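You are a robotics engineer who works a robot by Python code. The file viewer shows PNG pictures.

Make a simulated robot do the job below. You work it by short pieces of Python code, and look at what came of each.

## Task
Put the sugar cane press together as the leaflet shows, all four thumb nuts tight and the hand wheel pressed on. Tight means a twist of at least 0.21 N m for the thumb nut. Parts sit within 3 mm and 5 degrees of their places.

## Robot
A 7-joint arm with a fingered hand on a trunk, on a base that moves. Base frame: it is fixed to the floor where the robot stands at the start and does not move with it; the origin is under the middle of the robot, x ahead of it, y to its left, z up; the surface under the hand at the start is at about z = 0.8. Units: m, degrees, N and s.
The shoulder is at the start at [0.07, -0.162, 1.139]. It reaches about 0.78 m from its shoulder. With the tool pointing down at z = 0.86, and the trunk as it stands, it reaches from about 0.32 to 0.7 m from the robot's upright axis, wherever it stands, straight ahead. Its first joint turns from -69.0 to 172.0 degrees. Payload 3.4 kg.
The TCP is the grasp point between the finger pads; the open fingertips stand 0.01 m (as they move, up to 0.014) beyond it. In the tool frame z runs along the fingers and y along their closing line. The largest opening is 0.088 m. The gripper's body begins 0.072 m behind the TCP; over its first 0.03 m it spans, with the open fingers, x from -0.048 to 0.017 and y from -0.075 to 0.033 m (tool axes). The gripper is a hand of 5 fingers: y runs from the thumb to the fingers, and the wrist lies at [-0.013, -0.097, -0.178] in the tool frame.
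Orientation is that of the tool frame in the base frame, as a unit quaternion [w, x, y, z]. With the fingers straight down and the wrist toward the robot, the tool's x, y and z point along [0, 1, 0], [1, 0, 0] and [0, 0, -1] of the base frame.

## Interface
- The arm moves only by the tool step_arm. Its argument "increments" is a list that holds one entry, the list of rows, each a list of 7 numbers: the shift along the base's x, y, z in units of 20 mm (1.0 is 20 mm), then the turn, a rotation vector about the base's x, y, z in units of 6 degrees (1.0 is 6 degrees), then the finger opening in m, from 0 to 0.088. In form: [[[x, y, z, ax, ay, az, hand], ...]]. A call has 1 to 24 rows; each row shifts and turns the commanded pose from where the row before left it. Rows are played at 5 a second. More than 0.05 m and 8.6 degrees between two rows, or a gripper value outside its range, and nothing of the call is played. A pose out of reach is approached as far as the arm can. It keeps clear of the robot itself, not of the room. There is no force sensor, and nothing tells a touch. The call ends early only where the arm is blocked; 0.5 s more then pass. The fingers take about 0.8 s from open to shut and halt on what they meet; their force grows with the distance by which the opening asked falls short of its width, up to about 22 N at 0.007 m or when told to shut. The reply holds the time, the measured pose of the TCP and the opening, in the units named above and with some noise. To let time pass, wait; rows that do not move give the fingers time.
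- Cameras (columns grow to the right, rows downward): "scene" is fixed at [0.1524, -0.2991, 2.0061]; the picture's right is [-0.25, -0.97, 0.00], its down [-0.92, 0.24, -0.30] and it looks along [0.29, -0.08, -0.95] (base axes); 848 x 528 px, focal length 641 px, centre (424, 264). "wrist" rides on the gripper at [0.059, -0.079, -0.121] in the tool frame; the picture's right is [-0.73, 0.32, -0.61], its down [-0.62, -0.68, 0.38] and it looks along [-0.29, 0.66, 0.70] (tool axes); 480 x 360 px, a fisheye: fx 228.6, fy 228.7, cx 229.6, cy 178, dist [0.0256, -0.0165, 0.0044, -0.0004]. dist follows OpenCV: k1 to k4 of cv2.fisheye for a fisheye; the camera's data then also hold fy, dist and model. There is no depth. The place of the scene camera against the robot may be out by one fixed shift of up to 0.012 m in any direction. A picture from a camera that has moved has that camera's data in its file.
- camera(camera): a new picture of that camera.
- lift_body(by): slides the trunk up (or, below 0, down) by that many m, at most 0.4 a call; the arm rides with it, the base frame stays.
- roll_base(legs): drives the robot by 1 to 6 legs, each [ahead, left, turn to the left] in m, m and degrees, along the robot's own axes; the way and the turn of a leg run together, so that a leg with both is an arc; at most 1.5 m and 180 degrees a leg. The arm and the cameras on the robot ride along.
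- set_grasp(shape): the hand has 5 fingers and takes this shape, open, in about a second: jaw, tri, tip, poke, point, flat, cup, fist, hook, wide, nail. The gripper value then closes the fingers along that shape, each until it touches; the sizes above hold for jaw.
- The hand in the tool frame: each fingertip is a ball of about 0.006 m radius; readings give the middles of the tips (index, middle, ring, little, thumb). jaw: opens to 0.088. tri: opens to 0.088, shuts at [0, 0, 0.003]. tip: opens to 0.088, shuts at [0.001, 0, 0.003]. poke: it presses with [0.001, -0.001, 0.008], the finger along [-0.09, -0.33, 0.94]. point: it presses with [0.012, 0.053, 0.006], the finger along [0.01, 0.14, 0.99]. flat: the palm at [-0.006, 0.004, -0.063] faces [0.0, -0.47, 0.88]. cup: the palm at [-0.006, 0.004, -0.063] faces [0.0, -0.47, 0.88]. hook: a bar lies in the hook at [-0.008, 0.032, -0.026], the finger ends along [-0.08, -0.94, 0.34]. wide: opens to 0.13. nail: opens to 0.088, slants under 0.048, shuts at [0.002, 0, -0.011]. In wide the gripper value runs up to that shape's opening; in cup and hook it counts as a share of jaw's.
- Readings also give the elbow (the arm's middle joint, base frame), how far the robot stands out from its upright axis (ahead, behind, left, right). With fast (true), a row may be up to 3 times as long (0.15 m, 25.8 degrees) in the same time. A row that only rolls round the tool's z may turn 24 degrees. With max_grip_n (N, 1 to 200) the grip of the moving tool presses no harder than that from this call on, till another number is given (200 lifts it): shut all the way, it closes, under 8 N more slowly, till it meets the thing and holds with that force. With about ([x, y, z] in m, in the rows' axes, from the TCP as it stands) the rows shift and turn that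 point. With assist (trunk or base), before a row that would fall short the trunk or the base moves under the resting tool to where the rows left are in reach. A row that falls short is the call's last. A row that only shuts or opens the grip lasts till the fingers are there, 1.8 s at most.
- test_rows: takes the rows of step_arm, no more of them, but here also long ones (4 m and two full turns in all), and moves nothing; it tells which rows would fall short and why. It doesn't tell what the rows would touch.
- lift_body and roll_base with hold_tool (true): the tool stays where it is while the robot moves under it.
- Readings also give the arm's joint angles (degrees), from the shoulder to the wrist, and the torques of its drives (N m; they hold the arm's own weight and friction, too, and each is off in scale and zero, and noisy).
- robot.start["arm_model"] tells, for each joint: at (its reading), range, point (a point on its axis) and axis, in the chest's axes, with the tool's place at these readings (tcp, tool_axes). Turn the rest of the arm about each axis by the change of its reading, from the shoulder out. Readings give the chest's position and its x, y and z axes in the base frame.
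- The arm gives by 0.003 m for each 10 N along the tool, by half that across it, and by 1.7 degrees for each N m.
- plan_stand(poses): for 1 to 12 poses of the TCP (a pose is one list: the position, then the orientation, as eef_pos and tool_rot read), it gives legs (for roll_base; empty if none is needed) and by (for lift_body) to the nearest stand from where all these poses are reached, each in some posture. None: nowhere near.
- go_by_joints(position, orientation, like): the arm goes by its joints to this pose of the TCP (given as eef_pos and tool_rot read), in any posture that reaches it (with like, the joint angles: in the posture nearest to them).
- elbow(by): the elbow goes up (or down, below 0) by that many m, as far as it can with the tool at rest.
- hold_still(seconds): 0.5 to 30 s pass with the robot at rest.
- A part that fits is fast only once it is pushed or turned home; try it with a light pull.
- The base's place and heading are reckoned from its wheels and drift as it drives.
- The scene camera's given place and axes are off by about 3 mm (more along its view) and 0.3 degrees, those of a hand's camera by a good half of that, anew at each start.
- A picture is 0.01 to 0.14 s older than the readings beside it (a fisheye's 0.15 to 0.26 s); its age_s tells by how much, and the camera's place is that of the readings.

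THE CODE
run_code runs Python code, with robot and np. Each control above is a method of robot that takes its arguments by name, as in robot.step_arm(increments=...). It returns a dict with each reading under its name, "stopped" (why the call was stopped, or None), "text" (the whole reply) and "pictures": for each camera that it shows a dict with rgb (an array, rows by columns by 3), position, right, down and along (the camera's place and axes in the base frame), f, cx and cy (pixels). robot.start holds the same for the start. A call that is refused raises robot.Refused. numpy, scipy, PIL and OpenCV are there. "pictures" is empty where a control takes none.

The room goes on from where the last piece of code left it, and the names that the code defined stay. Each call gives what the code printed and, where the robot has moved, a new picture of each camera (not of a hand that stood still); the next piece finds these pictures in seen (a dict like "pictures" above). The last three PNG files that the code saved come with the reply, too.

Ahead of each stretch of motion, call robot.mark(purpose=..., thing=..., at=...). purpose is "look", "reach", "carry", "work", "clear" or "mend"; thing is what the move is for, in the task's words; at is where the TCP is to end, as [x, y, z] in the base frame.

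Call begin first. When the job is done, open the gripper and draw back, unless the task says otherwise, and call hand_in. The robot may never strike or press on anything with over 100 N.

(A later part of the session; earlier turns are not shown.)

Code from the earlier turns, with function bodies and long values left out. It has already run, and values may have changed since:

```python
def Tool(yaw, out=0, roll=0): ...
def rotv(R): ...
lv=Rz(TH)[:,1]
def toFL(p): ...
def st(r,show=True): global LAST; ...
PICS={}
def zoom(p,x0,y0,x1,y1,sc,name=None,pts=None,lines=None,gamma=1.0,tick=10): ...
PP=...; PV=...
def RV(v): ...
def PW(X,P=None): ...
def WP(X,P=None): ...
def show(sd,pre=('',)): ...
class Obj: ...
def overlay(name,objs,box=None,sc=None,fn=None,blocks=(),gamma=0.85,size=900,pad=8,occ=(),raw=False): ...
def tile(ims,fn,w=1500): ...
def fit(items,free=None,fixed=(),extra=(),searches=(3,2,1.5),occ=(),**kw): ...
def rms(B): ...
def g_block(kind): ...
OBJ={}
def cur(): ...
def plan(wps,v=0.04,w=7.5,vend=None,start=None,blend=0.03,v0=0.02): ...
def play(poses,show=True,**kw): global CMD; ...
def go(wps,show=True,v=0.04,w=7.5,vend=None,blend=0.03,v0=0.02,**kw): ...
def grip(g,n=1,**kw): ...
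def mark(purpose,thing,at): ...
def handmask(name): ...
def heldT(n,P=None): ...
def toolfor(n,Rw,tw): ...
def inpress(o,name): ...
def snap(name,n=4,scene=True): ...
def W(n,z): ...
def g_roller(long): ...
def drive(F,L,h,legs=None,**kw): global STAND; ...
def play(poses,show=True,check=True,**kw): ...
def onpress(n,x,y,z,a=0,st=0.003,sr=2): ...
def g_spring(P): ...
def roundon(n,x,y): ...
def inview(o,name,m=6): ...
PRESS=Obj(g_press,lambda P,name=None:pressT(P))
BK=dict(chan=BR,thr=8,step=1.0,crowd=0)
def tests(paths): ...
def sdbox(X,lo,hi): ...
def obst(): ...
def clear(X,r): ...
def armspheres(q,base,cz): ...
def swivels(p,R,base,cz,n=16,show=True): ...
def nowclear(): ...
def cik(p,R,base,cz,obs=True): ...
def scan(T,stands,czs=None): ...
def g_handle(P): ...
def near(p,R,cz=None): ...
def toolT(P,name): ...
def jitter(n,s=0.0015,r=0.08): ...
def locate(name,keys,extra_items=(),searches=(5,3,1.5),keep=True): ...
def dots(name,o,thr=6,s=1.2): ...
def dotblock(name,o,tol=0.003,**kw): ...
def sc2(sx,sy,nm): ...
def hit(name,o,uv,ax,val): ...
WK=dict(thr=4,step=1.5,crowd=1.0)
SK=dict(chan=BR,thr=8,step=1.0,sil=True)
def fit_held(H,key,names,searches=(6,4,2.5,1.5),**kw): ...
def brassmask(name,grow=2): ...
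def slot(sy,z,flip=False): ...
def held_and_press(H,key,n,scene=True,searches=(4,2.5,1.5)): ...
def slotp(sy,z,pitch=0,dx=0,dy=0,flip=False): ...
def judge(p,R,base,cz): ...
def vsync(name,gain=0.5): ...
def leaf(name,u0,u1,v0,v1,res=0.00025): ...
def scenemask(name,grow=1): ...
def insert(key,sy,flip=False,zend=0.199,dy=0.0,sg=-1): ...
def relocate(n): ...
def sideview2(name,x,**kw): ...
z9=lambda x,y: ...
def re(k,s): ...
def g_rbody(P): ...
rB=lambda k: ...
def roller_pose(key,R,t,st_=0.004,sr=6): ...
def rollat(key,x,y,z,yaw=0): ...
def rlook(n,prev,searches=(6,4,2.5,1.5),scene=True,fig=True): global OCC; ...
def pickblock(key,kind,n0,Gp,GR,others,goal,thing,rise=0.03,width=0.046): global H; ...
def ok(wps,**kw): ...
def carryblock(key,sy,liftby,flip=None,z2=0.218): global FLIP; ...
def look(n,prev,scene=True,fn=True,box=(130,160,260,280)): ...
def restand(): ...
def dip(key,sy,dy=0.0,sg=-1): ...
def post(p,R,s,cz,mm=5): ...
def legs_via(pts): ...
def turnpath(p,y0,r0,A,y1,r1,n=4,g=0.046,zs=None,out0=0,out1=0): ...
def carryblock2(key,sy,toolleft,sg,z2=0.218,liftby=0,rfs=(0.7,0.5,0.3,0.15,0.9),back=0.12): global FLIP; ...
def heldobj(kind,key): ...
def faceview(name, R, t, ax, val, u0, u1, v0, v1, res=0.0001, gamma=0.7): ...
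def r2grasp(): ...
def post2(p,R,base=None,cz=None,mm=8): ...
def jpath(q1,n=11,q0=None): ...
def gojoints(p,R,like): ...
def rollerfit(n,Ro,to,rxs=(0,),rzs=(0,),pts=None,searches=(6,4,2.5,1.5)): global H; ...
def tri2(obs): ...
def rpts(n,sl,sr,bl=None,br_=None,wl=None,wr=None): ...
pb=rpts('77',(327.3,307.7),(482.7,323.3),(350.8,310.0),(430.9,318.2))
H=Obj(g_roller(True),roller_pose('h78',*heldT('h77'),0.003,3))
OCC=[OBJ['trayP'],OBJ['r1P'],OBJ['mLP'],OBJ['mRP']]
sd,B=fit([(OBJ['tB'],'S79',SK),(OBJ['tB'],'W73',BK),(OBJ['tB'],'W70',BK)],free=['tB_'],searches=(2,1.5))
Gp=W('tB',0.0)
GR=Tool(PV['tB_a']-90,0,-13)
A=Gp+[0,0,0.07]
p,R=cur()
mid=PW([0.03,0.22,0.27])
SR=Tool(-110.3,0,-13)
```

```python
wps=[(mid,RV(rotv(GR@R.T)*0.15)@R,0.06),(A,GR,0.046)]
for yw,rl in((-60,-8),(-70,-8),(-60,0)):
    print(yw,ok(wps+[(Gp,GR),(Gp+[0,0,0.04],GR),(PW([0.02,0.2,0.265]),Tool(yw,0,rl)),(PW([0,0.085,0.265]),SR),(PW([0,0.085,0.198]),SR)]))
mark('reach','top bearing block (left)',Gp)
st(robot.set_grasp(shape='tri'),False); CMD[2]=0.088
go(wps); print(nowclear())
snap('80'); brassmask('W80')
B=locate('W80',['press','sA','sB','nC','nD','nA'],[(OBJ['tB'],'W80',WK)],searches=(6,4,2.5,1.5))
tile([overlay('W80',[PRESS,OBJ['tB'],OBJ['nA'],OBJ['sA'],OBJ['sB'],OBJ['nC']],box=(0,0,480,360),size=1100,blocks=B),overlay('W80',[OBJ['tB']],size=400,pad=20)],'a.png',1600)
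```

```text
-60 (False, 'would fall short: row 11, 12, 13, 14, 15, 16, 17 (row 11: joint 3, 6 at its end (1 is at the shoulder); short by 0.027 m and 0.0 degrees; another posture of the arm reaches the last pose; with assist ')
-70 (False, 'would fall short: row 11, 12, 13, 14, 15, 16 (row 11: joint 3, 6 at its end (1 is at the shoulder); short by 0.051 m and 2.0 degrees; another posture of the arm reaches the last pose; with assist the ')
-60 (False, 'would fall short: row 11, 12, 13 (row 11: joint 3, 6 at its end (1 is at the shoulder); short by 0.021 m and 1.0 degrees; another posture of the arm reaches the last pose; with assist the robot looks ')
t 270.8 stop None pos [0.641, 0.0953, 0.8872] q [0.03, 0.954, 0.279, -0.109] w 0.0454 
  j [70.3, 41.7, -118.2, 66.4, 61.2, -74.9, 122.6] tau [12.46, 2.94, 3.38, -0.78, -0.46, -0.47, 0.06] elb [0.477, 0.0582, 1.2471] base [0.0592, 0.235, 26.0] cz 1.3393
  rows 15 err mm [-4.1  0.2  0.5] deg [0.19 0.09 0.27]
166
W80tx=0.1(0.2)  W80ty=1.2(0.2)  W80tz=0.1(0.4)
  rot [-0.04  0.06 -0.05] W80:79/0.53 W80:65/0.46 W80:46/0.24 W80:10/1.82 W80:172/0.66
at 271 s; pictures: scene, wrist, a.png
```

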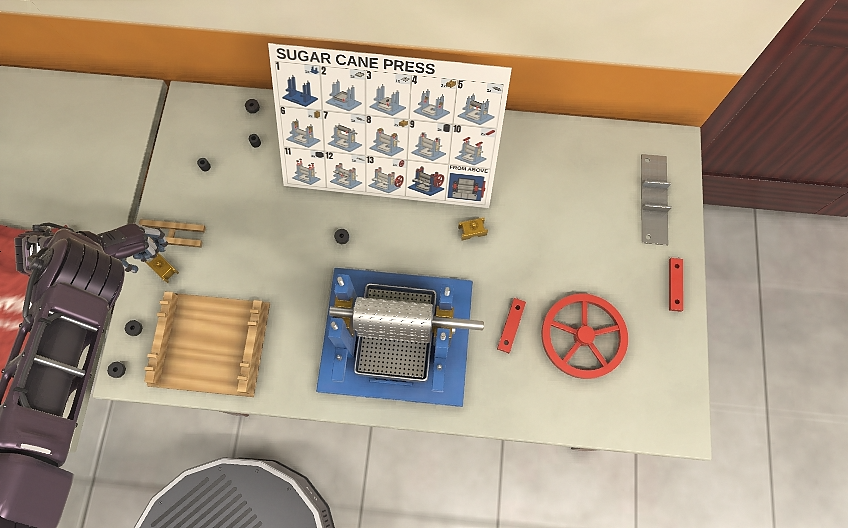

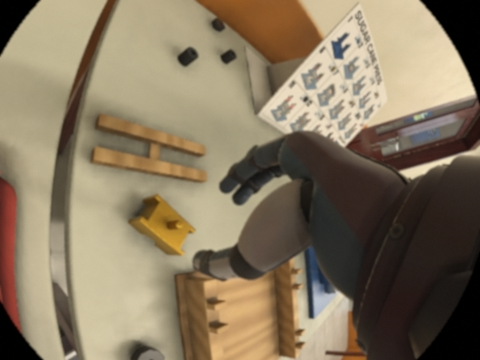

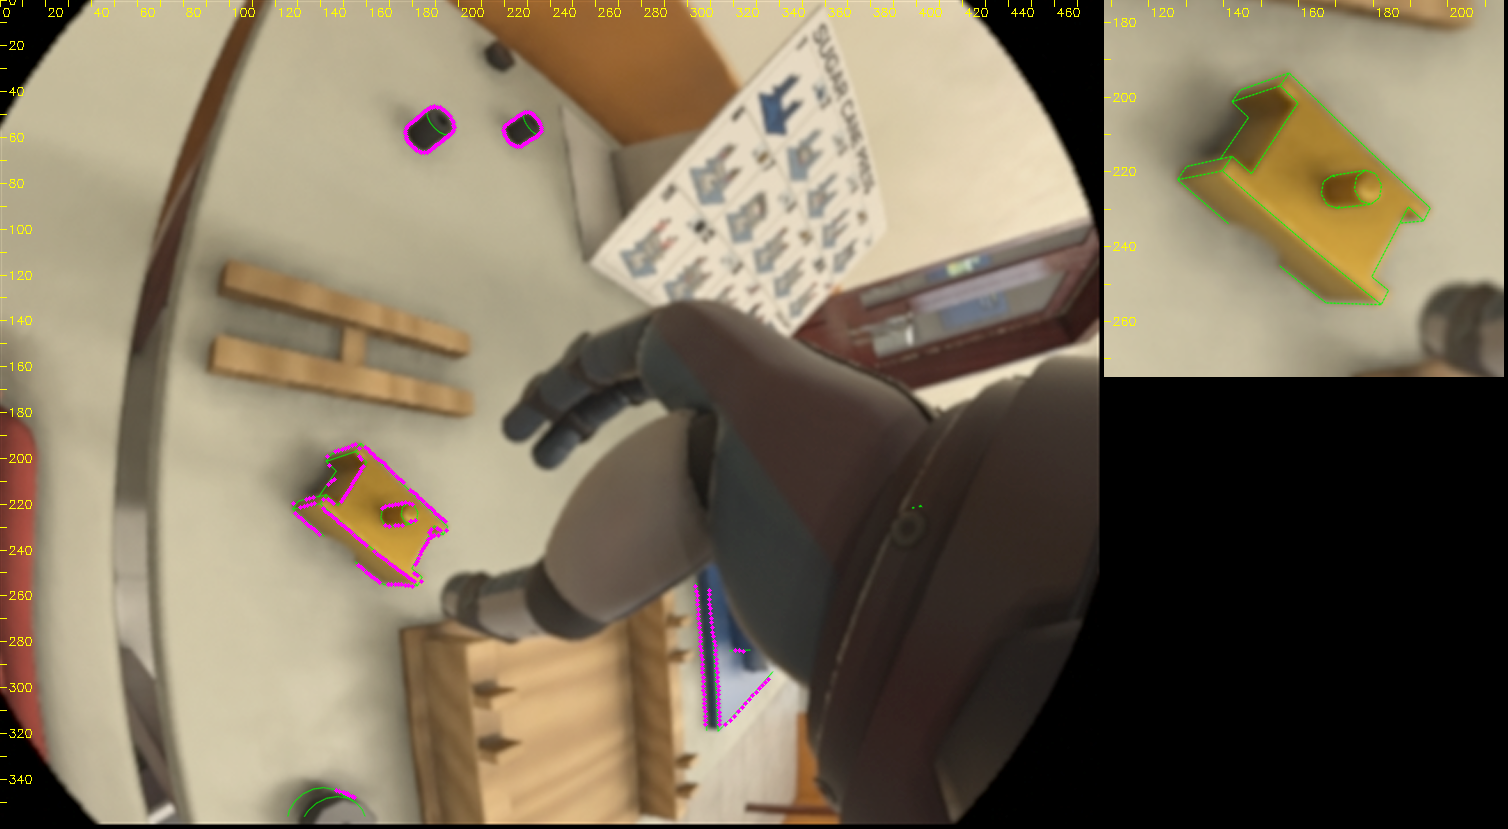

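```python
vsync('W80',0.4)
im=pickblock('tB','t',81,Gp,GR,['press','sA','sB'],PW([0,0.085,0.2]),'top bearing block (left)',rise=0.045)
```

```text
vsync mm [-3.   1.  -0.3] deg [0.25 0.08 0.31]
t 272.1 stop None pos [0.6463, 0.0917, 0.8176] q [0.033, 0.955, 0.273, -0.113] w 0.0454 
  j [58.2, 30.5, -114.9, 41.0, 63.4, -65.8, 114.9] tau [11.85, 2.99, 1.91, -1.39, -0.5, -0.35, 0.05] elb [0.4556, 0.1071, 1.1828] base [0.0592, 0.235, 26.0] cz 1.3393
  rows 5 err mm [ 1.2 -3.4  0.9] deg [-0.34  0.4  -0.4 ]
clear 97
W81tx=-0.5(0.2)  W81ty=-0.3(0.2)  W81tz=1.9(0.4)
  rot [-0.09  0.08 -0.08] W81:30/0.92 W81:58/0.67 W81:47/0.37 W81:111/0.44
tool-goal [ 0.3 -1.4  2.7]
[ 0.0046 -0.0013  0.0171]
vsync mm [ 0.3 -1.4  2.7] deg [-0.1   0.32 -0.11]
t 273.4 stop None pos [0.6461, 0.0918, 0.8176] q [0.033, 0.955, 0.273, -0.112] w 0.024 
  j [58.3, 30.5, -114.9, 41.2, 63.3, -65.8, 115.1] tau [12.29, 3.02, 2.37, -1.59, -0.55, -0.39, 0.07] elb [0.4556, 0.1071, 1.1828] base [0.0592, 0.235, 26.0] cz 1.3393
  rows 1 err mm [ 0.9 -2.7 -0.4] deg [-0.26  0.13 -0.34]
[[0.0076, 0.0164, 0.003], [-0.0071, 0.0171, 0.0032], [-0.0208, -0.006, -0.0482], [-0.0309, -0.0068, -0.0529], [-0.0006, -0.0191, 0.0034]]
t 274.7 stop None pos [0.6445, 0.0944, 0.8622] q [0.034, 0.955, 0.275, -0.111] w 0.0203 
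  j [66.6, 38.2, -117.5, 58.8, 61.9, -72.3, 120.8] tau [13.43, 3.21, 3.51, -1.57, -0.46, -0.66, -0.01] elb [0.4707, 0.0721, 1.2225] base [0.0592, 0.235, 26.0] cz 1.337
  rows 4 err mm [-0.7 -0.1 -0.8] deg [-0.31 -0.01 -0.1 ]
[[0.0061, 0.0165, 0.0029], [-0.0079, 0.0156, 0.003], [-0.0212, -0.0047, -0.0542], [-0.0303, -0.0059, -0.0594], [0.0002, -0.0196, 0.002]]
h82_rx=0.33(0.53)  h82_ry=-0.42(0.71)  h82_rz=-1.29(0.56)  h82_tx=0.7(0.3)  h82_ty=1.6(0.5)  h82_tz=2.3(0.6)
W82:137/0.27
at 275 s; pictures: scene, wrist, a.png
```

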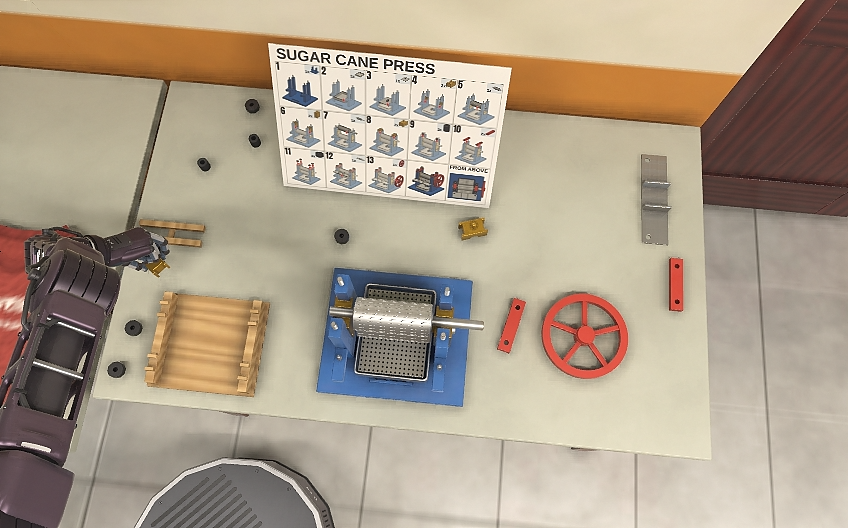

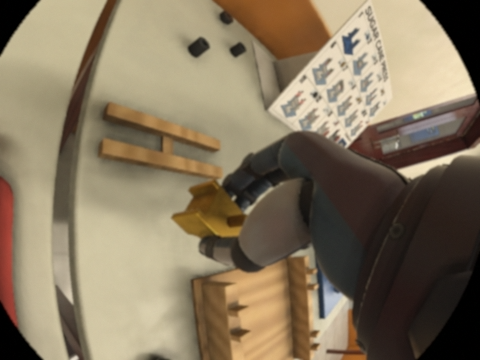

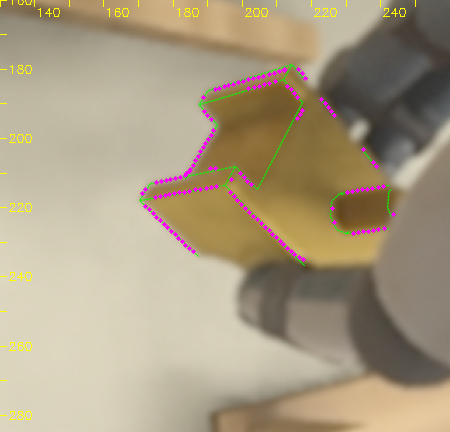

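```python
FLIP=bool(toolfor('h82',*slotp(1,0.247))[1][:,1]@lv>0)
p1,R1=toolfor('h82',*slotp(1,0.25,-4,dx=0.001,flip=FLIP)); p2,R2=toolfor('h82',*slotp(1,0.218,-4,dx=0.001,flip=FLIP)); p3,R3=toolfor('h82',*slotp(1,0.183,0,flip=FLIP))
print(WP(p3)); p,R=cur(); print(WP(p))
cands=[]
for (x1,y1,z1_,yw1,rl1,o1) in [(0.03,0.30,0.15,-50,-5,0),(0.0,0.30,0.14,-45,0,0),(0.05,0.30,0.12,-55,-8,8),(0.05,0.28,0.15,-60,-5,15)]:
  for (x2,y2,yw2,rl2,o2) in [(0.0,0.17,-60,-5,0),(0.0,0.17,-75,-5,10)]:
    wps=[(PW([x1,y1,z1_]),Tool(yw1,o1,rl1)),(PW([x2,y2,0.268]),Tool(yw2,o2,rl2)),(p1,R1),(p2,R2)]
    g,t=ok(wps+[(p3,R3)]); print((x1,y1,z1_,yw1,rl1,o1),(x2,y2,yw2,rl2,o2),g,t[:120])
    if g: cands.append(wps)
post2(p1,R1,mm=15)
```

```text
[-0.0011  0.0834  0.1984]
[0.0873 0.4665 0.0614]
(0.03, 0.3, 0.15, -50, -5, 0) (0.0, 0.17, -60, -5, 0) True every row is in reach
(0.03, 0.3, 0.15, -50, -5, 0) (0.0, 0.17, -75, -5, 10) True every row is in reach
(0.0, 0.3, 0.14, -45, 0, 0) (0.0, 0.17, -60, -5, 0) True every row is in reach
(0.0, 0.3, 0.14, -45, 0, 0) (0.0, 0.17, -75, -5, 10) True every row is in reach
(0.05, 0.3, 0.12, -55, -8, 8) (0.0, 0.17, -60, -5, 0) True every row is in reach
(0.05, 0.3, 0.12, -55, -8, 8) (0.0, 0.17, -75, -5, 10) False would fall short: row 7, 8, 9, 10 (row 7: joint 3, 6 at its end (1 is at the shoulder); short by 0.029 m and 3.0 degrees
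(0.05, 0.28, 0.15, -60, -5, 15) (0.0, 0.17, -60, -5, 0) False would fall short: row 6, 7, 8, 9, 10, 11, 12, 13, 14 (row 6: joint 3, 6 at its end (1 is at the shoulder); short by 0.04
(0.05, 0.28, 0.15, -60, -5, 15) (0.0, 0.17, -75, -5, 10) False would fall short: row 6, 7, 8, 9, 10 (row 6: joint 3, 6 at its end (1 is at the shoulder); short by 0.03 m and 2.0 degre
   [ 68  20  97 102 -87 -61  13] 20 117 [0.48 0.12 1.23]
   [ 74  21 100 102 -92 -54  13] 26 117 [0.48 0.12 1.26]
   [ 80  22 104 102 -97 -48  13] 33 117 [0.49 0.12 1.28]
   [  86   24  107  102 -102  -41   15] 39 117 [0.49 0.11 1.31]
   [  92   26  110  102 -109  -35   18] 37 117 [0.5  0.1  1.34]
   [  98   28  113  102 -117  -29   23] 34 117 [0.49 0.09 1.36]
   [ 104   30  115  102 -129  -23   31] 31 117 [0.49 0.08 1.39]
   [ 110   33  118  102 -147  -18   45] 16 117 [0.48 0.06 1.41]
   [128  41 123 102 139 -20 109] 23 117 [0.44 0.   1.46]
   [135  45 125 102 124 -25 120] 22 117 [ 0.43 -0.02  1.47]
   [142  48 125 102 114 -31 127] 21 117 [ 0.41 -0.04  1.48]
   [149  51 125 102 106 -37 131] 20 117 [ 0.39 -0.06  1.48]
   [-23 125 -55 102 100 -44 133] 21 117 [ 0.37 -0.08  1.48]
   [-15 122 -57 102  95 -50 134] 24 117 [ 0.35 -0.1   1.47]
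   [ -5 119 -60 102  90 -57 135] 23 117 [ 0.33 -0.12  1.46]
   [  6 117 -64 102  86 -64 134] 17 117 [ 0.31 -0.13  1.45]
at 275 s; pictures: scene, wrist
```

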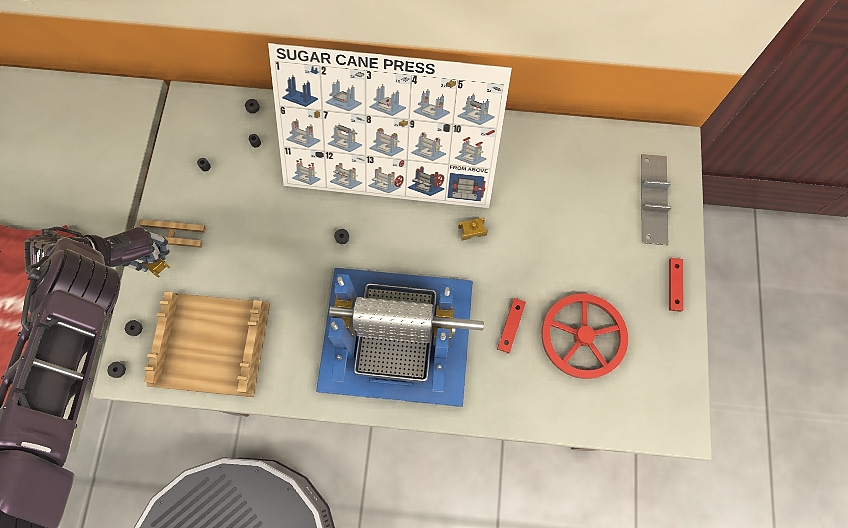

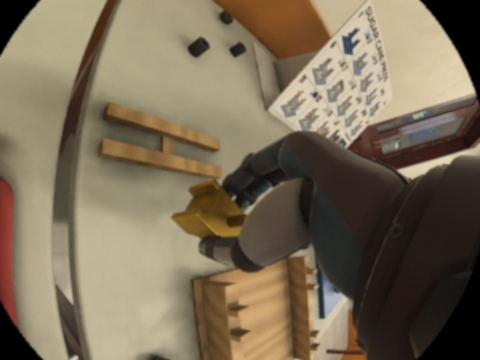

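```python
go(cands[1],v=0.035,vend=0.005,blend=0.012); print(nowclear(),LAST['fingertips'])
OCC=[OBJ['trayP'],OBJ['r1P'],OBJ['r2P'],OBJ['mLP'],OBJ['mRP']]
B=look('83','82')
```

```text
t 280.0 stop None pos [0.4252, -0.2354, 1.0339] q [-0.009, 0.982, -0.169, -0.086] w 0.0199 
  j [8.8, 110.3, -66.3, 99.5, 81.0, -65.2, 137.0] tau [1.84, 13.79, 2.89, -1.71, -0.45, -0.62, 0.03] elb [0.3188, -0.1454, 1.424] base [0.0592, 0.235, 26.0] cz 1.3389
  rows 18 err mm [-3.1 -1.9 -1. ] deg [-0.26  0.25 -0.15]
88 [[0.0056, 0.0155, 0.0036], [-0.0079, 0.0156, 0.003], [-0.0207, -0.0032, -0.055], [-0.0315, -0.0059, -0.0585], [0.0002, -0.0196, 0.002]]
W83tx=-0.7(0.3)  W83ty=0.4(0.2)  W83tz=-1.3(0.3)
  rot [ 0.06  0.05 -0.05] W83:450/0.47
W83tx=-0.7(0.2)  W83ty=0.5(0.2)  W83tz=-1.2(0.3)  h83_rx=2.54(0.46)  h83_ry=-1.00(0.48)  h83_rz=0.93(0.36)  h83_tx=0.3(0.3)  h83_ty=1.8(0.3)  h83_tz=1.4(0.4)
W83:144/0.49 W83:440/0.46 S83:20/0.77
IN PRESS [ -2.   84.3 216.8] [ 2.4 -4.8  0.8]
at 280 s; pictures: scene, wrist, a.png
```

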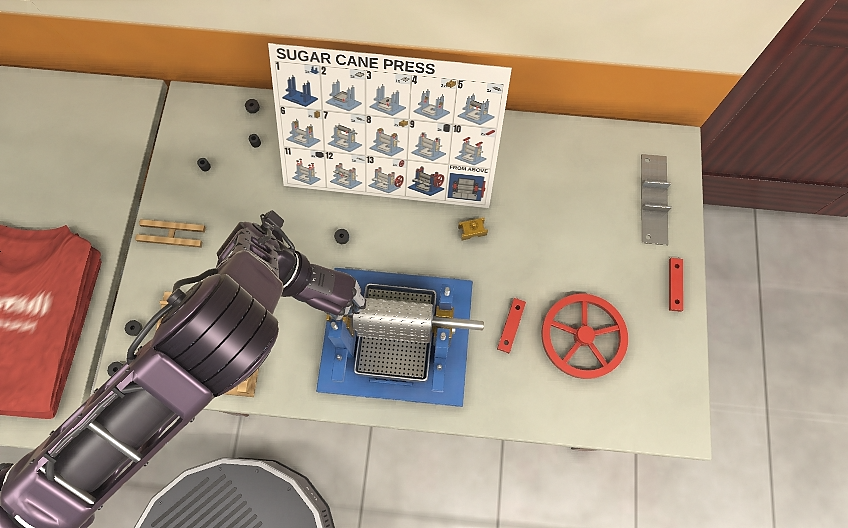

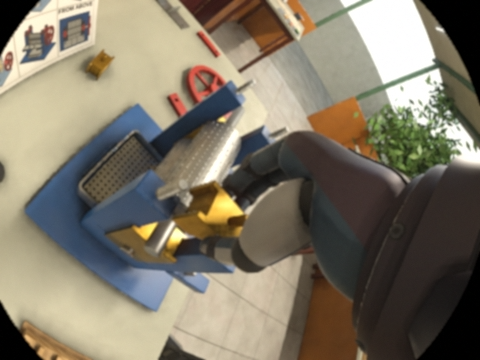

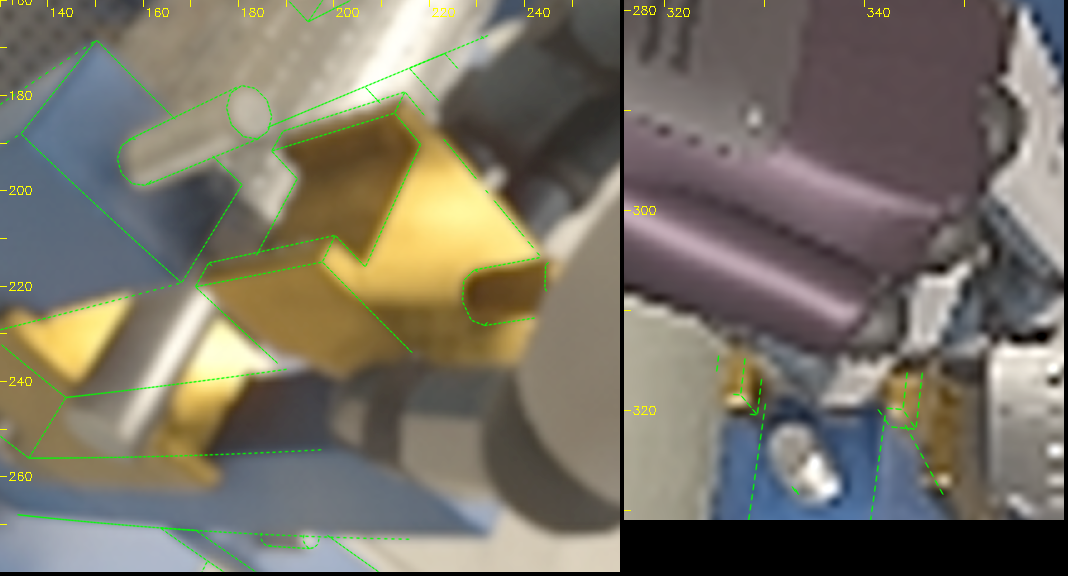

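```python
vsync('W83',0.6)
dip('h83',1); print(LAST['fingertips'])
B=look('84','83')
```

```text
vsync mm [-3.7 -1.1 -2.6] deg [-0.06  0.22 -0.23]
t 281.2 stop None pos [0.4274, -0.2347, 1.0208] q [0.008, 0.98, -0.178, -0.084] w 0.0199 
  j [7.8, 107.4, -64.6, 98.5, 78.4, -67.9, 140.4] tau [1.68, 14.08, 2.31, -1.99, -0.53, -0.8, 0.06] elb [0.3215, -0.1477, 1.405] base [0.0592, 0.235, 26.0] cz 1.3389
  rows 4 err mm [-0.3 -0.2 -2.3] deg [ 0.17 -0.01  0.1 ]
[[0.0063, 0.0158, 0.0032], [-0.0079, 0.0156, 0.003], [-0.0207, -0.0032, -0.055], [-0.0315, -0.0059, -0.0585], [0.0002, -0.0196, 0.002]]
W84tx=-0.1(0.3)  W84ty=1.9(0.2)  W84tz=1.1(0.3)
  rot [-0.    0.07  0.03] W84:453/0.46
W84tx=-0.2(0.3)  W84ty=1.9(0.2)  W84tz=1.1(0.3)  h84_rx=-0.66(0.51)  h84_ry=-1.24(0.52)  h84_rz=-0.17(0.34)  h84_tx=-0.4(0.3)  h84_ty=-1.3(0.4)  h84_tz=-1.3(0.4)
W84:135/0.30 W84:436/0.48 S84:32/1.12
IN PRESS [  1.   85.6 205.1] [-0.5 -6.7 -0.2]
at 281 s; pictures: scene, wrist, a.png
```

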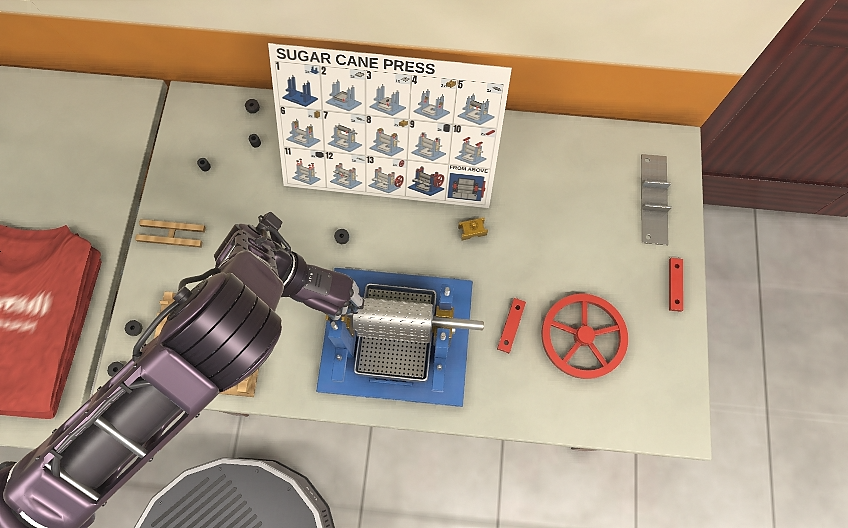

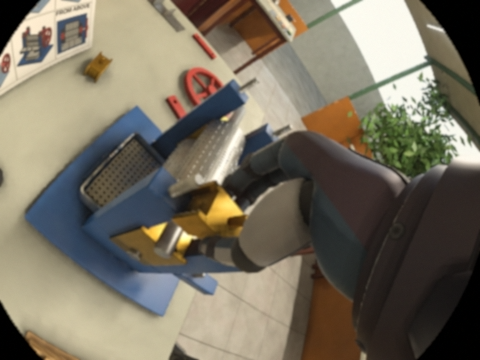

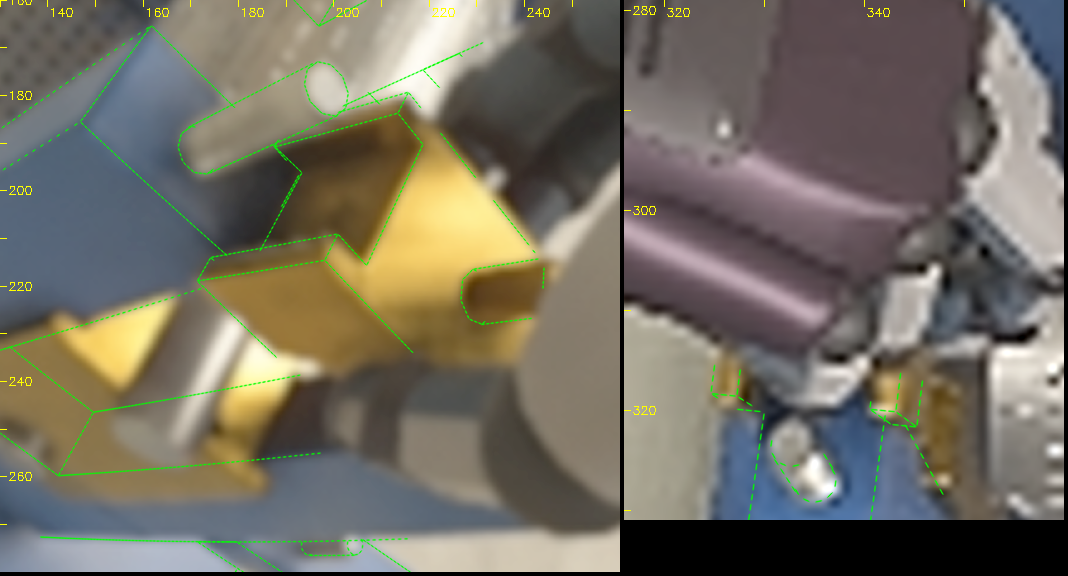

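```python
vsync('W84',0.6)
a=toolfor('h84',*slotp(1,0.2015,-4.5,dx=0.0,flip=FLIP)); b=toolfor('h84',*slotp(1,0.195,-1.0,dx=0,flip=FLIP)); c=toolfor('h84',*slotp(1,0.1855,0,flip=FLIP))
print(WP(c[0]))
ps=[]; s=tuple(CMD)
for wp,v in((a,0.004),(b,0.004),(c,0.005)):
    ps+=plan([wp],v=v,w=3,vend=v,start=s); s=ps[-1]
play(ps); print(LAST['fingertips']); B=look('85','84')
pos,rot=inpress(H,'W85')
if pos[2]<190:
    mark('clear','top bearing block (left)',cur()[0]+[0,0,0.08])
    grip(0.038); snap('86'); brassmask('W86'); locate('W86',['press'],searches=(6,4,2.5,1.5))
    OBJ['tLP']=Obj(g_block('t'),onpress('tLP',0,0.085,0.163,st=0.0005,sr=1.5)); PP['tLP_tz']=(0.163,0.01)
    sd,B=fit([(OBJ['tLP'],'W86',WK)],free=['tLP'],occ=[PRESS],searches=(4,2.5,1.5)); show(sd); rms(B)
    tile([overlay('W86',[OBJ['tLP'],PRESS],box=(110,170,250,290),size=700,gamma=0.7,raw=True)],'b.png',1600)
```

```text
vsync mm [ 0.7  1.7 -1.1] deg [ 0.18 -0.02  0.05]
[-0.0005  0.0834  0.2009]
t 282.4 stop None pos [0.4293, -0.2344, 1.0037] q [-0.005, 0.975, -0.176, -0.139] w 0.0199 
  j [7.2, 101.8, -61.7, 90.9, 81.0, -73.2, 131.9] tau [1.7, 13.49, 2.64, -1.42, -0.17, -0.92, -0.01] elb [0.3317, -0.1478, 1.3777] base [0.0592, 0.235, 26.0] cz 1.3388
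  rows 5 err mm [ 0.4 -0.6  1.1] deg [-0.2  -0.12 -0.16]
[[0.0063, 0.0158, 0.0032], [-0.0079, 0.0156, 0.003], [-0.0207, -0.0032, -0.055], [-0.0315, -0.0059, -0.0585], [0.0002, -0.0196, 0.002]]
W85tx=0.3(0.3)  W85ty=1.3(0.2)  W85tz=2.1(0.3)
  rot [ 0.03 -0.01 -0.11] W85:450/0.68
W85tx=0.7(0.3)  W85ty=1.5(0.2)  W85tz=2.5(0.3)  h85_rx=0.44(0.50)  h85_ry=0.00(0.64)  h85_rz=-0.39(0.43)  h85_tx=1.2(0.4)  h85_ty=1.6(0.3)  h85_tz=1.3(0.4)
W85:114/0.45 W85:478/0.64 S85:14/0.16
IN PRESS [  2.1  87.3 189.3] [ 0.2 -0.3 -0.5]
t 284.5 stop None pos [0.4306, -0.2332, 1.0027] q [-0.005, 0.975, -0.176, -0.138] w 0.0375 
  j [7.2, 101.5, -61.5, 90.7, 80.9, -73.5, 131.9] tau [2.74, 13.09, 3.25, -1.82, -0.39, -0.54, 0.04] elb [0.3298, -0.1493, 1.377] base [0.0592, 0.235, 26.0] cz 1.3379
  rows 1 err mm [1.7 0.6 0.1] deg [-0.22 -0.23 -0.17]
W86tx=-0.0(0.3)  W86ty=1.1(0.2)  W86tz=0.4(0.3)
  rot [-0.06  0.07 -0.06] W86:488/0.62
tLP_rx=0.61(0.57)  tLP_ry=-0.64(0.52)  tLP_rz=0.14(0.48)  tLP_tx=-0.3(0.4)  tLP_ty=85.3(0.4)  tLP_tz=162.0(0.4)
W86:96/0.38
at 284 s; pictures: scene, wrist, a.png, b.png
```

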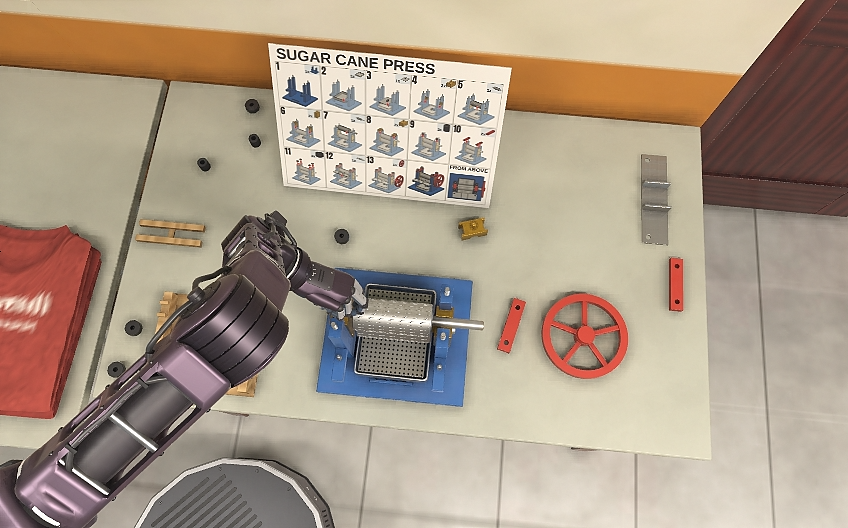

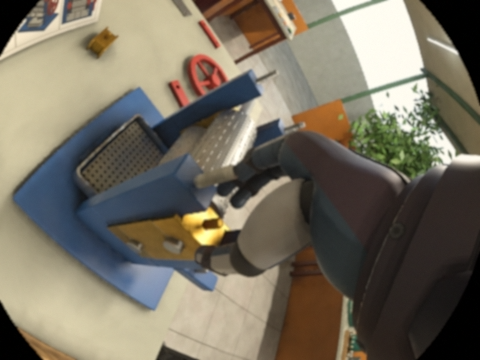

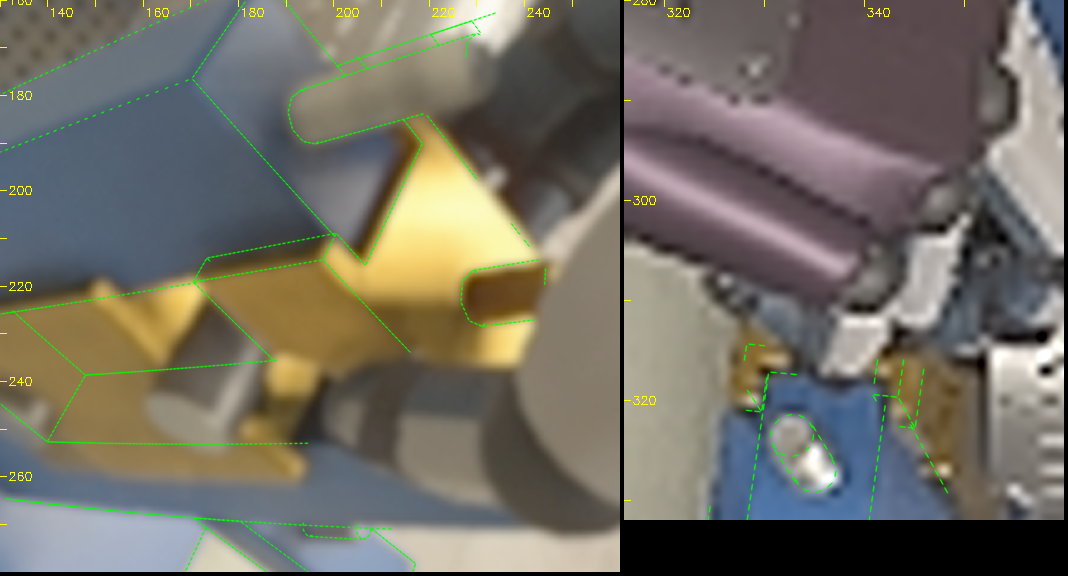

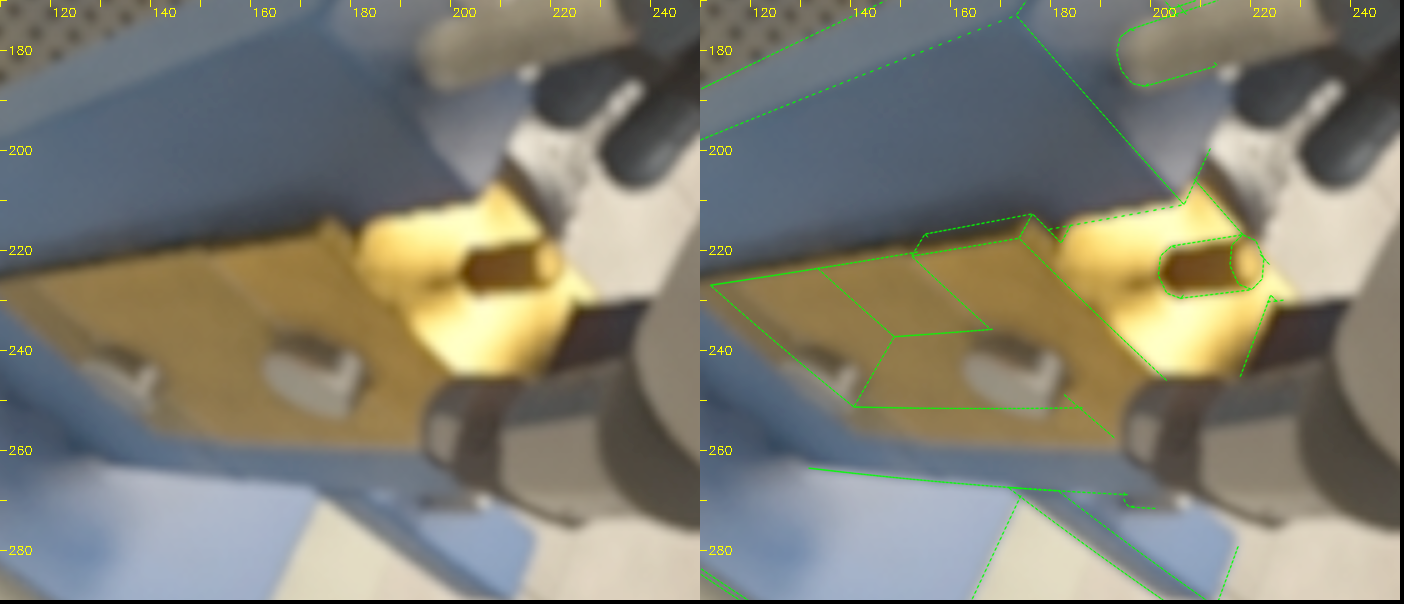

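```python
OCC.append(OBJ['tLP'])
sd,B=fit([(OBJ['tA'],'S86',SK)],free=['tA_'],searches=(2,1.5)); show(sd); rms(B)
T={'tA':(W('tA',0.016),Tool(PV['tA_a']-90,0,-13)),'tAh':(W('tA',0.2),Tool(20,0,-13)),'i70':(PW([0,-0.085,0.2]),Tool(69.7,0,-13)),'i70h':(PW([0,-0.085,0.27]),Tool(69.7,0,-13))}
for cz in (1.25,1.338):
    print(cz); scan(T,[(0.012,L,h) for L in(-0.3,-0.2,-0.1,0.0) for h in(-15,0,15,27)],czs=[cz])
```

```text
tA_a=88.32(0.68)  tA_x=565.0(0.2)  tA_y=-506.5(0.3)
S86:73/0.20
1.25
(0.012, -0.3, -15) tA:-- | tAh:m37 c83/83 z1.25 | i70:m35 c56/56 z1.25 | i70h:m33 c120/120 z1.25
(0.012, -0.3, 0) tA:m37 c-6/35 z1.25 | tAh:m37 c83/83 z1.25 | i70:m24 c56/56 z1.25 | i70h:m22 c120/120 z1.25
(0.012, -0.3, 15) tA:m41 c-27/40 z1.25 | tAh:m37 c83/83 z1.25 | i70:m15 c56/56 z1.25 | i70h:m13 c120/120 z1.25
(0.012, -0.3, 27) tA:m43 c4/42 z1.25 | tAh:m33 c83/83 z1.25 | i70:m11 c56/56 z1.25 | i70h:m9 c120/120 z1.25
(0.012, -0.2, -15) tA:-- | tAh:m40 c83/83 z1.25 | i70:m30 c56/56 z1.25 | i70h:m28 c120/120 z1.25
(0.012, -0.2, 0) tA:m47 c-19/33 z1.25 | tAh:m39 c83/83 z1.25 | i70:m21 c56/56 z1.25 | i70h:m19 c120/120 z1.25
(0.012, -0.2, 15) tA:m49 c-11/36 z1.25 | tAh:m41 c83/83 z1.25 | i70:m15 c56/56 z1.25 | i70h:m13 c120/120 z1.25
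(0.012, -0.2, 27) tA:m51 c-4/36 z1.25 | tAh:m48 c83/83 z1.25 | i70:m13 c56/56 z1.25 | i70h:m11 c120/120 z1.25
(0.012, -0.1, -15) tA:-- | tAh:m41 c83/83 z1.25 | i70:m32 c56/56 z1.25 | i70h:m30 c120/120 z1.25
(0.012, -0.1, 0) tA:m47 c-32/26 z1.25 | tAh:m42 c83/83 z1.25 | i70:m25 c56/56 z1.25 | i70h:m23 c120/120 z1.25
(0.012, -0.1, 15) tA:m58 c-11/29 z1.25 | tAh:m42 c83/83 z1.25 | i70:m22 c56/56 z1.25 | i70h:m20 c120/120 z1.25
(0.012, -0.1, 27) tA:m61 c-9/29 z1.25 | tAh:m44 c83/83 z1.25 | i70:m19 c56/56 z1.25 | i70h:m13 c120/120 z1.25
(0.012, 0.0, -15) tA:-- | tAh:m40 c83/83 z1.25 | i70:m29 c56/56 z1.25 | i70h:m20 c120/120 z1.25
(0.012, 0.0, 0) tA:m32 c-41/5 z1.25 | tAh:m40 c83/83 z1.25 | i70:m33 c56/56 z1.25 | i70h:m27 c120/120 z1.25
(0.012, 0.0, 15) tA:m42 c-39/8 z1.25 | tAh:m43 c83/83 z1.25 | i70:m26 c56/56 z1.25 | i70h:m22 c120/120 z1.25
(0.012, 0.0, 27) tA:m42 c-17/5 z1.25 | tAh:m39 c83/83 z1.25 | i70:m13 c56/56 z1.25 | i70h:m8 c120/120 z1.25
1.338
(0.012, -0.3, -15) tA:-- | tAh:m31 c83/83 z1.34 | i70:m42 c56/56 z1.34 | i70h:m36 c120/120 z1.34
(0.012, -0.3, 0) tA:-- | tAh:m45 c83/83 z1.34 | i70:m31 c56/56 z1.34 | i70h:m25 c120/120 z1.34
(0.012, -0.3, 15) tA:-- | tAh:m46 c83/83 z1.34 | i70:m23 c56/56 z1.34 | i70h:m17 c120/120 z1.34
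(0.012, -0.3, 27) tA:m38 c11/34 z1.34 | tAh:m47 c83/83 z1.34 | i70:m19 c56/56 z1.34 | i70h:m12 c120/120 z1.34
(0.012, -0.2, -15) tA:-- | tAh:m46 c83/83 z1.34 | i70:m37 c56/56 z1.34 | i70h:m31 c120/120 z1.34
(0.012, -0.2, 0) tA:-- | tAh:m48 c83/83 z1.34 | i70:m28 c56/56 z1.34 | i70h:m22 c120/120 z1.34
(0.012, -0.2, 15) tA:m31 c0/28 z1.34 | tAh:m51 c83/83 z1.34 | i70:m23 c56/56 z1.34 | i70h:m16 c120/120 z1.34
(0.012, -0.2, 27) tA:m41 c1/30 z1.34 | tAh:m58 c83/83 z1.34 | i70:m21 c56/56 z1.34 | i70h:m14 c120/120 z1.34
(0.012, -0.1, -15) tA:-- | tAh:m44 c83/83 z1.34 | i70:m40 c56/56 z1.34 | i70h:m33 c120/120 z1.34
(0.012, -0.1, 0) tA:-- | tAh:m51 c83/83 z1.34 | i70:m33 c56/56 z1.34 | i70h:m26 c120/120 z1.34
(0.012, -0.1, 15) tA:m19 c-15/10 z1.34 | tAh:m55 c83/83 z1.34 | i70:m30 c56/56 z1.34 | i70h:m23 c120/120 z1.34
(0.012, -0.1, 27) tA:m28 c-11/14 z1.34 | tAh:m45 c83/83 z1.34 | i70:m24 c56/56 z1.34 | i70h:m20 c120/120 z1.34
(0.012, 0.0, -15) tA:-- | tAh:m24 c83/83 z1.34 | i70:m40 c56/56 z1.34 | i70h:m33 c120/120 z1.34
(0.012, 0.0, 0) tA:-- | tAh:m46 c83/83 z1.34 | i70:m29 c56/56 z1.34 | i70h:m35 c120/120 z1.34
(0.012, 0.0, 15) tA:-- | tAh:m47 c83/83 z1.34 | i70:m26 c56/56 z1.34 | i70h:m27 c120/120 z1.34
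(0.012, 0.0, 27) tA:-- | tAh:m22 c83/83 z1.34 | i70:m16 c56/56 z1.34 | i70h:m13 c120/120 z1.34
at 284 s; pictures: none, as the robot has not moved
```

```python
for o,rl in((0,0),(-6,0),(-6,3)):
    T={'tA':(W('tA',0.016),Tool(PV['tA_a']-90,o,rl)),'i70':(PW([0,-0.085,0.2]),Tool(69.7,o,rl)),'i70h':(PW([0,-0.085,0.27]),Tool(69.7,o,rl))}
    for cz in (1.28,1.338):
        print(o,rl,cz); scan(T,[(0.015,L,h) for L in(-0.35,-0.25,-0.15) for h in(10,22)],czs=[cz])
```

```text
0 0 1.28
(0.015, -0.35, 10) tA:m34 c19/60 z1.28 | i70:m32 c56/56 z1.28 | i70h:m29 c120/120 z1.28
(0.015, -0.35, 22) tA:m50 c14/60 z1.28 | i70:m25 c56/56 z1.28 | i70h:m22 c120/120 z1.28
(0.015, -0.25, 10) tA:m45 c0/60 z1.28 | i70:m27 c56/56 z1.28 | i70h:m24 c120/120 z1.28
(0.015, -0.25, 22) tA:m55 c15/60 z1.28 | i70:m23 c56/56 z1.28 | i70h:m19 c120/120 z1.28
(0.015, -0.15, 10) tA:m43 c-3/60 z1.28 | i70:m29 c56/56 z1.28 | i70h:m26 c120/120 z1.28
(0.015, -0.15, 22) tA:m50 c0/60 z1.28 | i70:m27 c56/56 z1.28 | i70h:m24 c120/120 z1.28
0 0 1.338
(0.015, -0.35, 10) tA:-- | i70:m37 c56/56 z1.34 | i70h:m31 c120/120 z1.34
(0.015, -0.35, 22) tA:m20 c42/60 z1.34 | i70:m31 c56/56 z1.34 | i70h:m24 c120/120 z1.34
(0.015, -0.25, 10) tA:-- | i70:m32 c56/56 z1.34 | i70h:m26 c120/120 z1.34
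(0.015, -0.25, 22) tA:m32 c27/60 z1.34 | i70:m28 c56/56 z1.34 | i70h:m22 c120/120 z1.34
(0.015, -0.15, 10) tA:-- | i70:m35 c56/56 z1.34 | i70h:m28 c120/120 z1.34
(0.015, -0.15, 22) tA:m19 c22/45 z1.34 | i70:m33 c56/56 z1.34 | i70h:m26 c120/120 z1.34
-6 0 1.28
(0.015, -0.35, 10) tA:-- | i70:m33 c55/55 z1.28 | i70h:m30 c121/121 z1.28
(0.015, -0.35, 22) tA:m43 c20/73 z1.28 | i70:m26 c55/55 z1.28 | i70h:m23 c121/121 z1.28
(0.015, -0.25, 10) tA:m37 c11/73 z1.28 | i70:m27 c55/55 z1.28 | i70h:m24 c121/121 z1.28
(0.015, -0.25, 22) tA:m49 c27/73 z1.28 | i70:m22 c55/55 z1.28 | i70h:m19 c121/121 z1.28
(0.015, -0.15, 10) tA:m35 c0/62 z1.28 | i70:m28 c55/55 z1.28 | i70h:m25 c121/121 z1.28
(0.015, -0.15, 22) tA:m44 c9/66 z1.28 | i70:m25 c55/55 z1.28 | i70h:m22 c121/121 z1.28
-6 0 1.338
(0.015, -0.35, 10) tA:-- | i70:m38 c55/55 z1.34 | i70h:m32 c121/121 z1.34
(0.015, -0.35, 22) tA:-- | i70:m31 c55/55 z1.34 | i70h:m25 c121/121 z1.34
(0.015, -0.25, 10) tA:-- | i70:m32 c55/55 z1.34 | i70h:m26 c121/121 z1.34
(0.015, -0.25, 22) tA:m19 c38/63 z1.34 | i70:m27 c55/55 z1.34 | i70h:m21 c121/121 z1.34
(0.015, -0.15, 10) tA:-- | i70:m33 c55/55 z1.34 | i70h:m27 c121/121 z1.34
(0.015, -0.15, 22) tA:-- | i70:m30 c55/55 z1.34 | i70h:m24 c121/121 z1.34
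-6 3 1.28
(0.015, -0.35, 10) tA:-- | i70:m35 c53/53 z1.28 | i70h:m31 c120/120 z1.28
(0.015, -0.35, 22) tA:m42 c27/75 z1.28 | i70:m28 c53/53 z1.28 | i70h:m25 c120/120 z1.28
(0.015, -0.25, 10) tA:m35 c15/75 z1.28 | i70:m29 c53/53 z1.28 | i70h:m26 c120/120 z1.28
(0.015, -0.25, 22) tA:m47 c25/75 z1.28 | i70:m24 c53/53 z1.28 | i70h:m21 c120/120 z1.28
(0.015, -0.15, 10) tA:m31 c9/67 z1.28 | i70:m30 c53/53 z1.28 | i70h:m27 c120/120 z1.28
(0.015, -0.15, 22) tA:m40 c10/71 z1.28 | i70:m27 c53/53 z1.28 | i70h:m25 c120/120 z1.28
-6 3 1.338
(0.015, -0.35, 10) tA:-- | i70:m40 c53/53 z1.34 | i70h:m35 c120/120 z1.34
(0.015, -0.35, 22) tA:-- | i70:m33 c53/53 z1.34 | i70h:m28 c120/120 z1.34
(0.015, -0.25, 10) tA:-- | i70:m34 c53/53 z1.34 | i70h:m28 c120/120 z1.34
(0.015, -0.25, 22) tA:-- | i70:m29 c53/53 z1.34 | i70h:m23 c120/120 z1.34
(0.015, -0.15, 10) tA:-- | i70:m35 c53/53 z1.34 | i70h:m29 c120/120 z1.34
(0.015, -0.15, 22) tA:-- | i70:m33 c53/53 z1.34 | i70h:m27 c120/120 z1.34
at 284 s; pictures: none, as the robot has not moved
```

```python
p,R=cur()
go([(p+[0,0,0.04],R,0.046),(p+[0,0,0.075],Tool(-105,0,-8),0.046)],v=0.03,v0=0.01,vend=0.015,w=4)
Gp=W('tA',0.0); Gp[2]=PV['tab']+0.016; GR=Tool(PV['tA_a']-90,0,0)
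mark('reach','top bearing block (right)',Gp)
lg,Fm=legs_via([(0.015,-0.29,27)]); assert Fm<0.026
drive(0,0,0,legs=lg)
snap('87'); print(cur(),toFL(cur()[0])); brassmask('W87')
tile([overlay('W87',[PRESS,OBJ['tA']],box=(0,0,480,360),size=900)],'a.png',1600)
post2(Gp,GR)
```

```text
t 285.7 stop None pos [0.4297, -0.2327, 1.0771] q [-0.009, 0.989, -0.133, -0.067] w 0.0449 
  j [6.1, 119.2, -64.8, 105.5, 82.4, -60.0, 135.0] tau [2.37, 12.66, 2.51, -1.76, -0.39, -0.37, 0.05] elb [0.3114, -0.1298, 1.4679] base [0.0592, 0.235, 26.0] cz 1.3383
  rows 4 err mm [ 0.8  1.1 -0.5] deg [-0.07 -0.24 -0.07]
legs [[-0.355, -0.397, 0.747]] max F 0.015
t 289.1 stop None pos [0.3099, -0.7375, 1.0754] q [-0.009, 0.99, -0.121, -0.067] w 0.0449 
  j [6.1, 119.2, -64.7, 105.6, 82.4, -60.1, 135.0] tau [2.0, 12.9, 2.59, -1.93, -0.36, -0.44, 0.06] elb [0.1876, -0.6376, 1.4681] base [-0.073, -0.2735, 27.3] cz 1.3406
resync mm [ 1.2 -3.7 -2. ] deg [ 0.03 -0.31 -0.14]
base F,L [ 0.022 -0.282  0.   ] 27.6
(array([ 0.3066, -0.7344,  1.0756]), array([[ 0.9623, -0.2392, -0.1298],
       [-0.2368, -0.971 ,  0.0338],
       [-0.1341, -0.0018, -0.991 ]])) [ 0.5414 -0.5834  1.0756]
   [ 17  34   7  43  33 -33  -2] 40 41 [ 0.23 -0.49  1.11]
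   [ 18  31  14  43  30 -35  -7] 40 36 [ 0.23 -0.48  1.1 ]
   [ 19  29  21  43  26 -36 -12] 40 31 [ 0.23 -0.47  1.1 ]
   [ 20  26  28  43  23 -38 -16] 40 26 [ 0.23 -0.46  1.1 ]
   [ 22  24  35  43  19 -39 -21] 40 23 [ 0.23 -0.45  1.09]
   [ 24  22  42  43  15 -40 -26] 40 20 [ 0.24 -0.44  1.09]
   [ 26  20  48  43  12 -40 -31] 40 19 [ 0.24 -0.43  1.09]
   [ 28  19  55  43   8 -41 -35] 40 19 [ 0.24 -0.42  1.1 ]
   [ 30  17  62  43   4 -41 -40] 39 14 [ 0.25 -0.41  1.1 ]
   [ 33  16  69  43   0 -41 -45] 39 6 [ 0.26 -0.4   1.1 ]
   [ 35  15  76  43  -3 -41 -50] 38 1 [ 0.26 -0.4   1.11]
   [ 38  15  83  43  -7 -41 -54] 37 -1 [ 0.27 -0.39  1.11]
   [ 41  15  89  43 -11 -41 -59] 37 0 [ 0.28 -0.39  1.12]
   [ 44  15  96  43 -15 -40 -64] 37 -1 [ 0.28 -0.38  1.13]
   [ 46  15 103  43 -19 -39 -69] 38 -1 [ 0.29 -0.38  1.14]
   [ 49  16 110  43 -22 -38 -73] 37 0 [ 0.3  -0.38  1.14]
   [ 51  17 117  43 -26 -37 -78] 30 4 [ 0.3  -0.38  1.15]
   [ 54  18 124  43 -29 -35 -83] 23 9 [ 0.31 -0.38  1.16]
   [ 56  20 130  43 -33 -34 -87] 16 15 [ 0.32 -0.39  1.17]
   [ 58  22 137  43 -36 -32 -92] 9 20 [ 0.32 -0.39  1.18]
   [  56   50 -129   43  -17   -5  156] 15 60 [ 0.31 -0.5   1.2 ]
   [  52   52 -118   43   13   -5  119] 28 60 [ 0.3  -0.51  1.2 ]
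   [  48   53 -108   43   35   -6   89] 39 60 [ 0.3  -0.52  1.19]
   [ 44  53 -96  43  47  -8  70] 40 60 [ 0.29 -0.52  1.19]
   [ 39  53 -85  43  52 -11  57] 40 60 [ 0.28 -0.52  1.18]
   [ 35  53 -74  43  53 -13  48] 40 60 [ 0.28 -0.53  1.17]
   [ 31  52 -64  43  53 -16  41] 40 60 [ 0.27 -0.53  1.17]
   [ 27  51 -53  43  52 -18  34] 40 60 [ 0.26 -0.53  1.16]
   [ 24  49 -43  43  50 -21  28] 40 60 [ 0.26 -0.53  1.15]
   [ 22  47 -34  43  48 -23  23] 40 60 [ 0.25 -0.52  1.14]
   [ 20  44 -25  43  46 -25  17] 40 60 [ 0.24 -0.52  1.13]
   [ 18  42 -17  43  43 -27  12] 40 59 [ 0.24 -0.51  1.13]
   [ 18  39  -9  43  40 -29   7] 40 53 [ 0.24 -0.51  1.12]
   [ 17  37  -1  43  37 -31   3] 40 47 [ 0.23 -0.5   1.11]
at 289 s; pictures: scene, wrist, a.png
```

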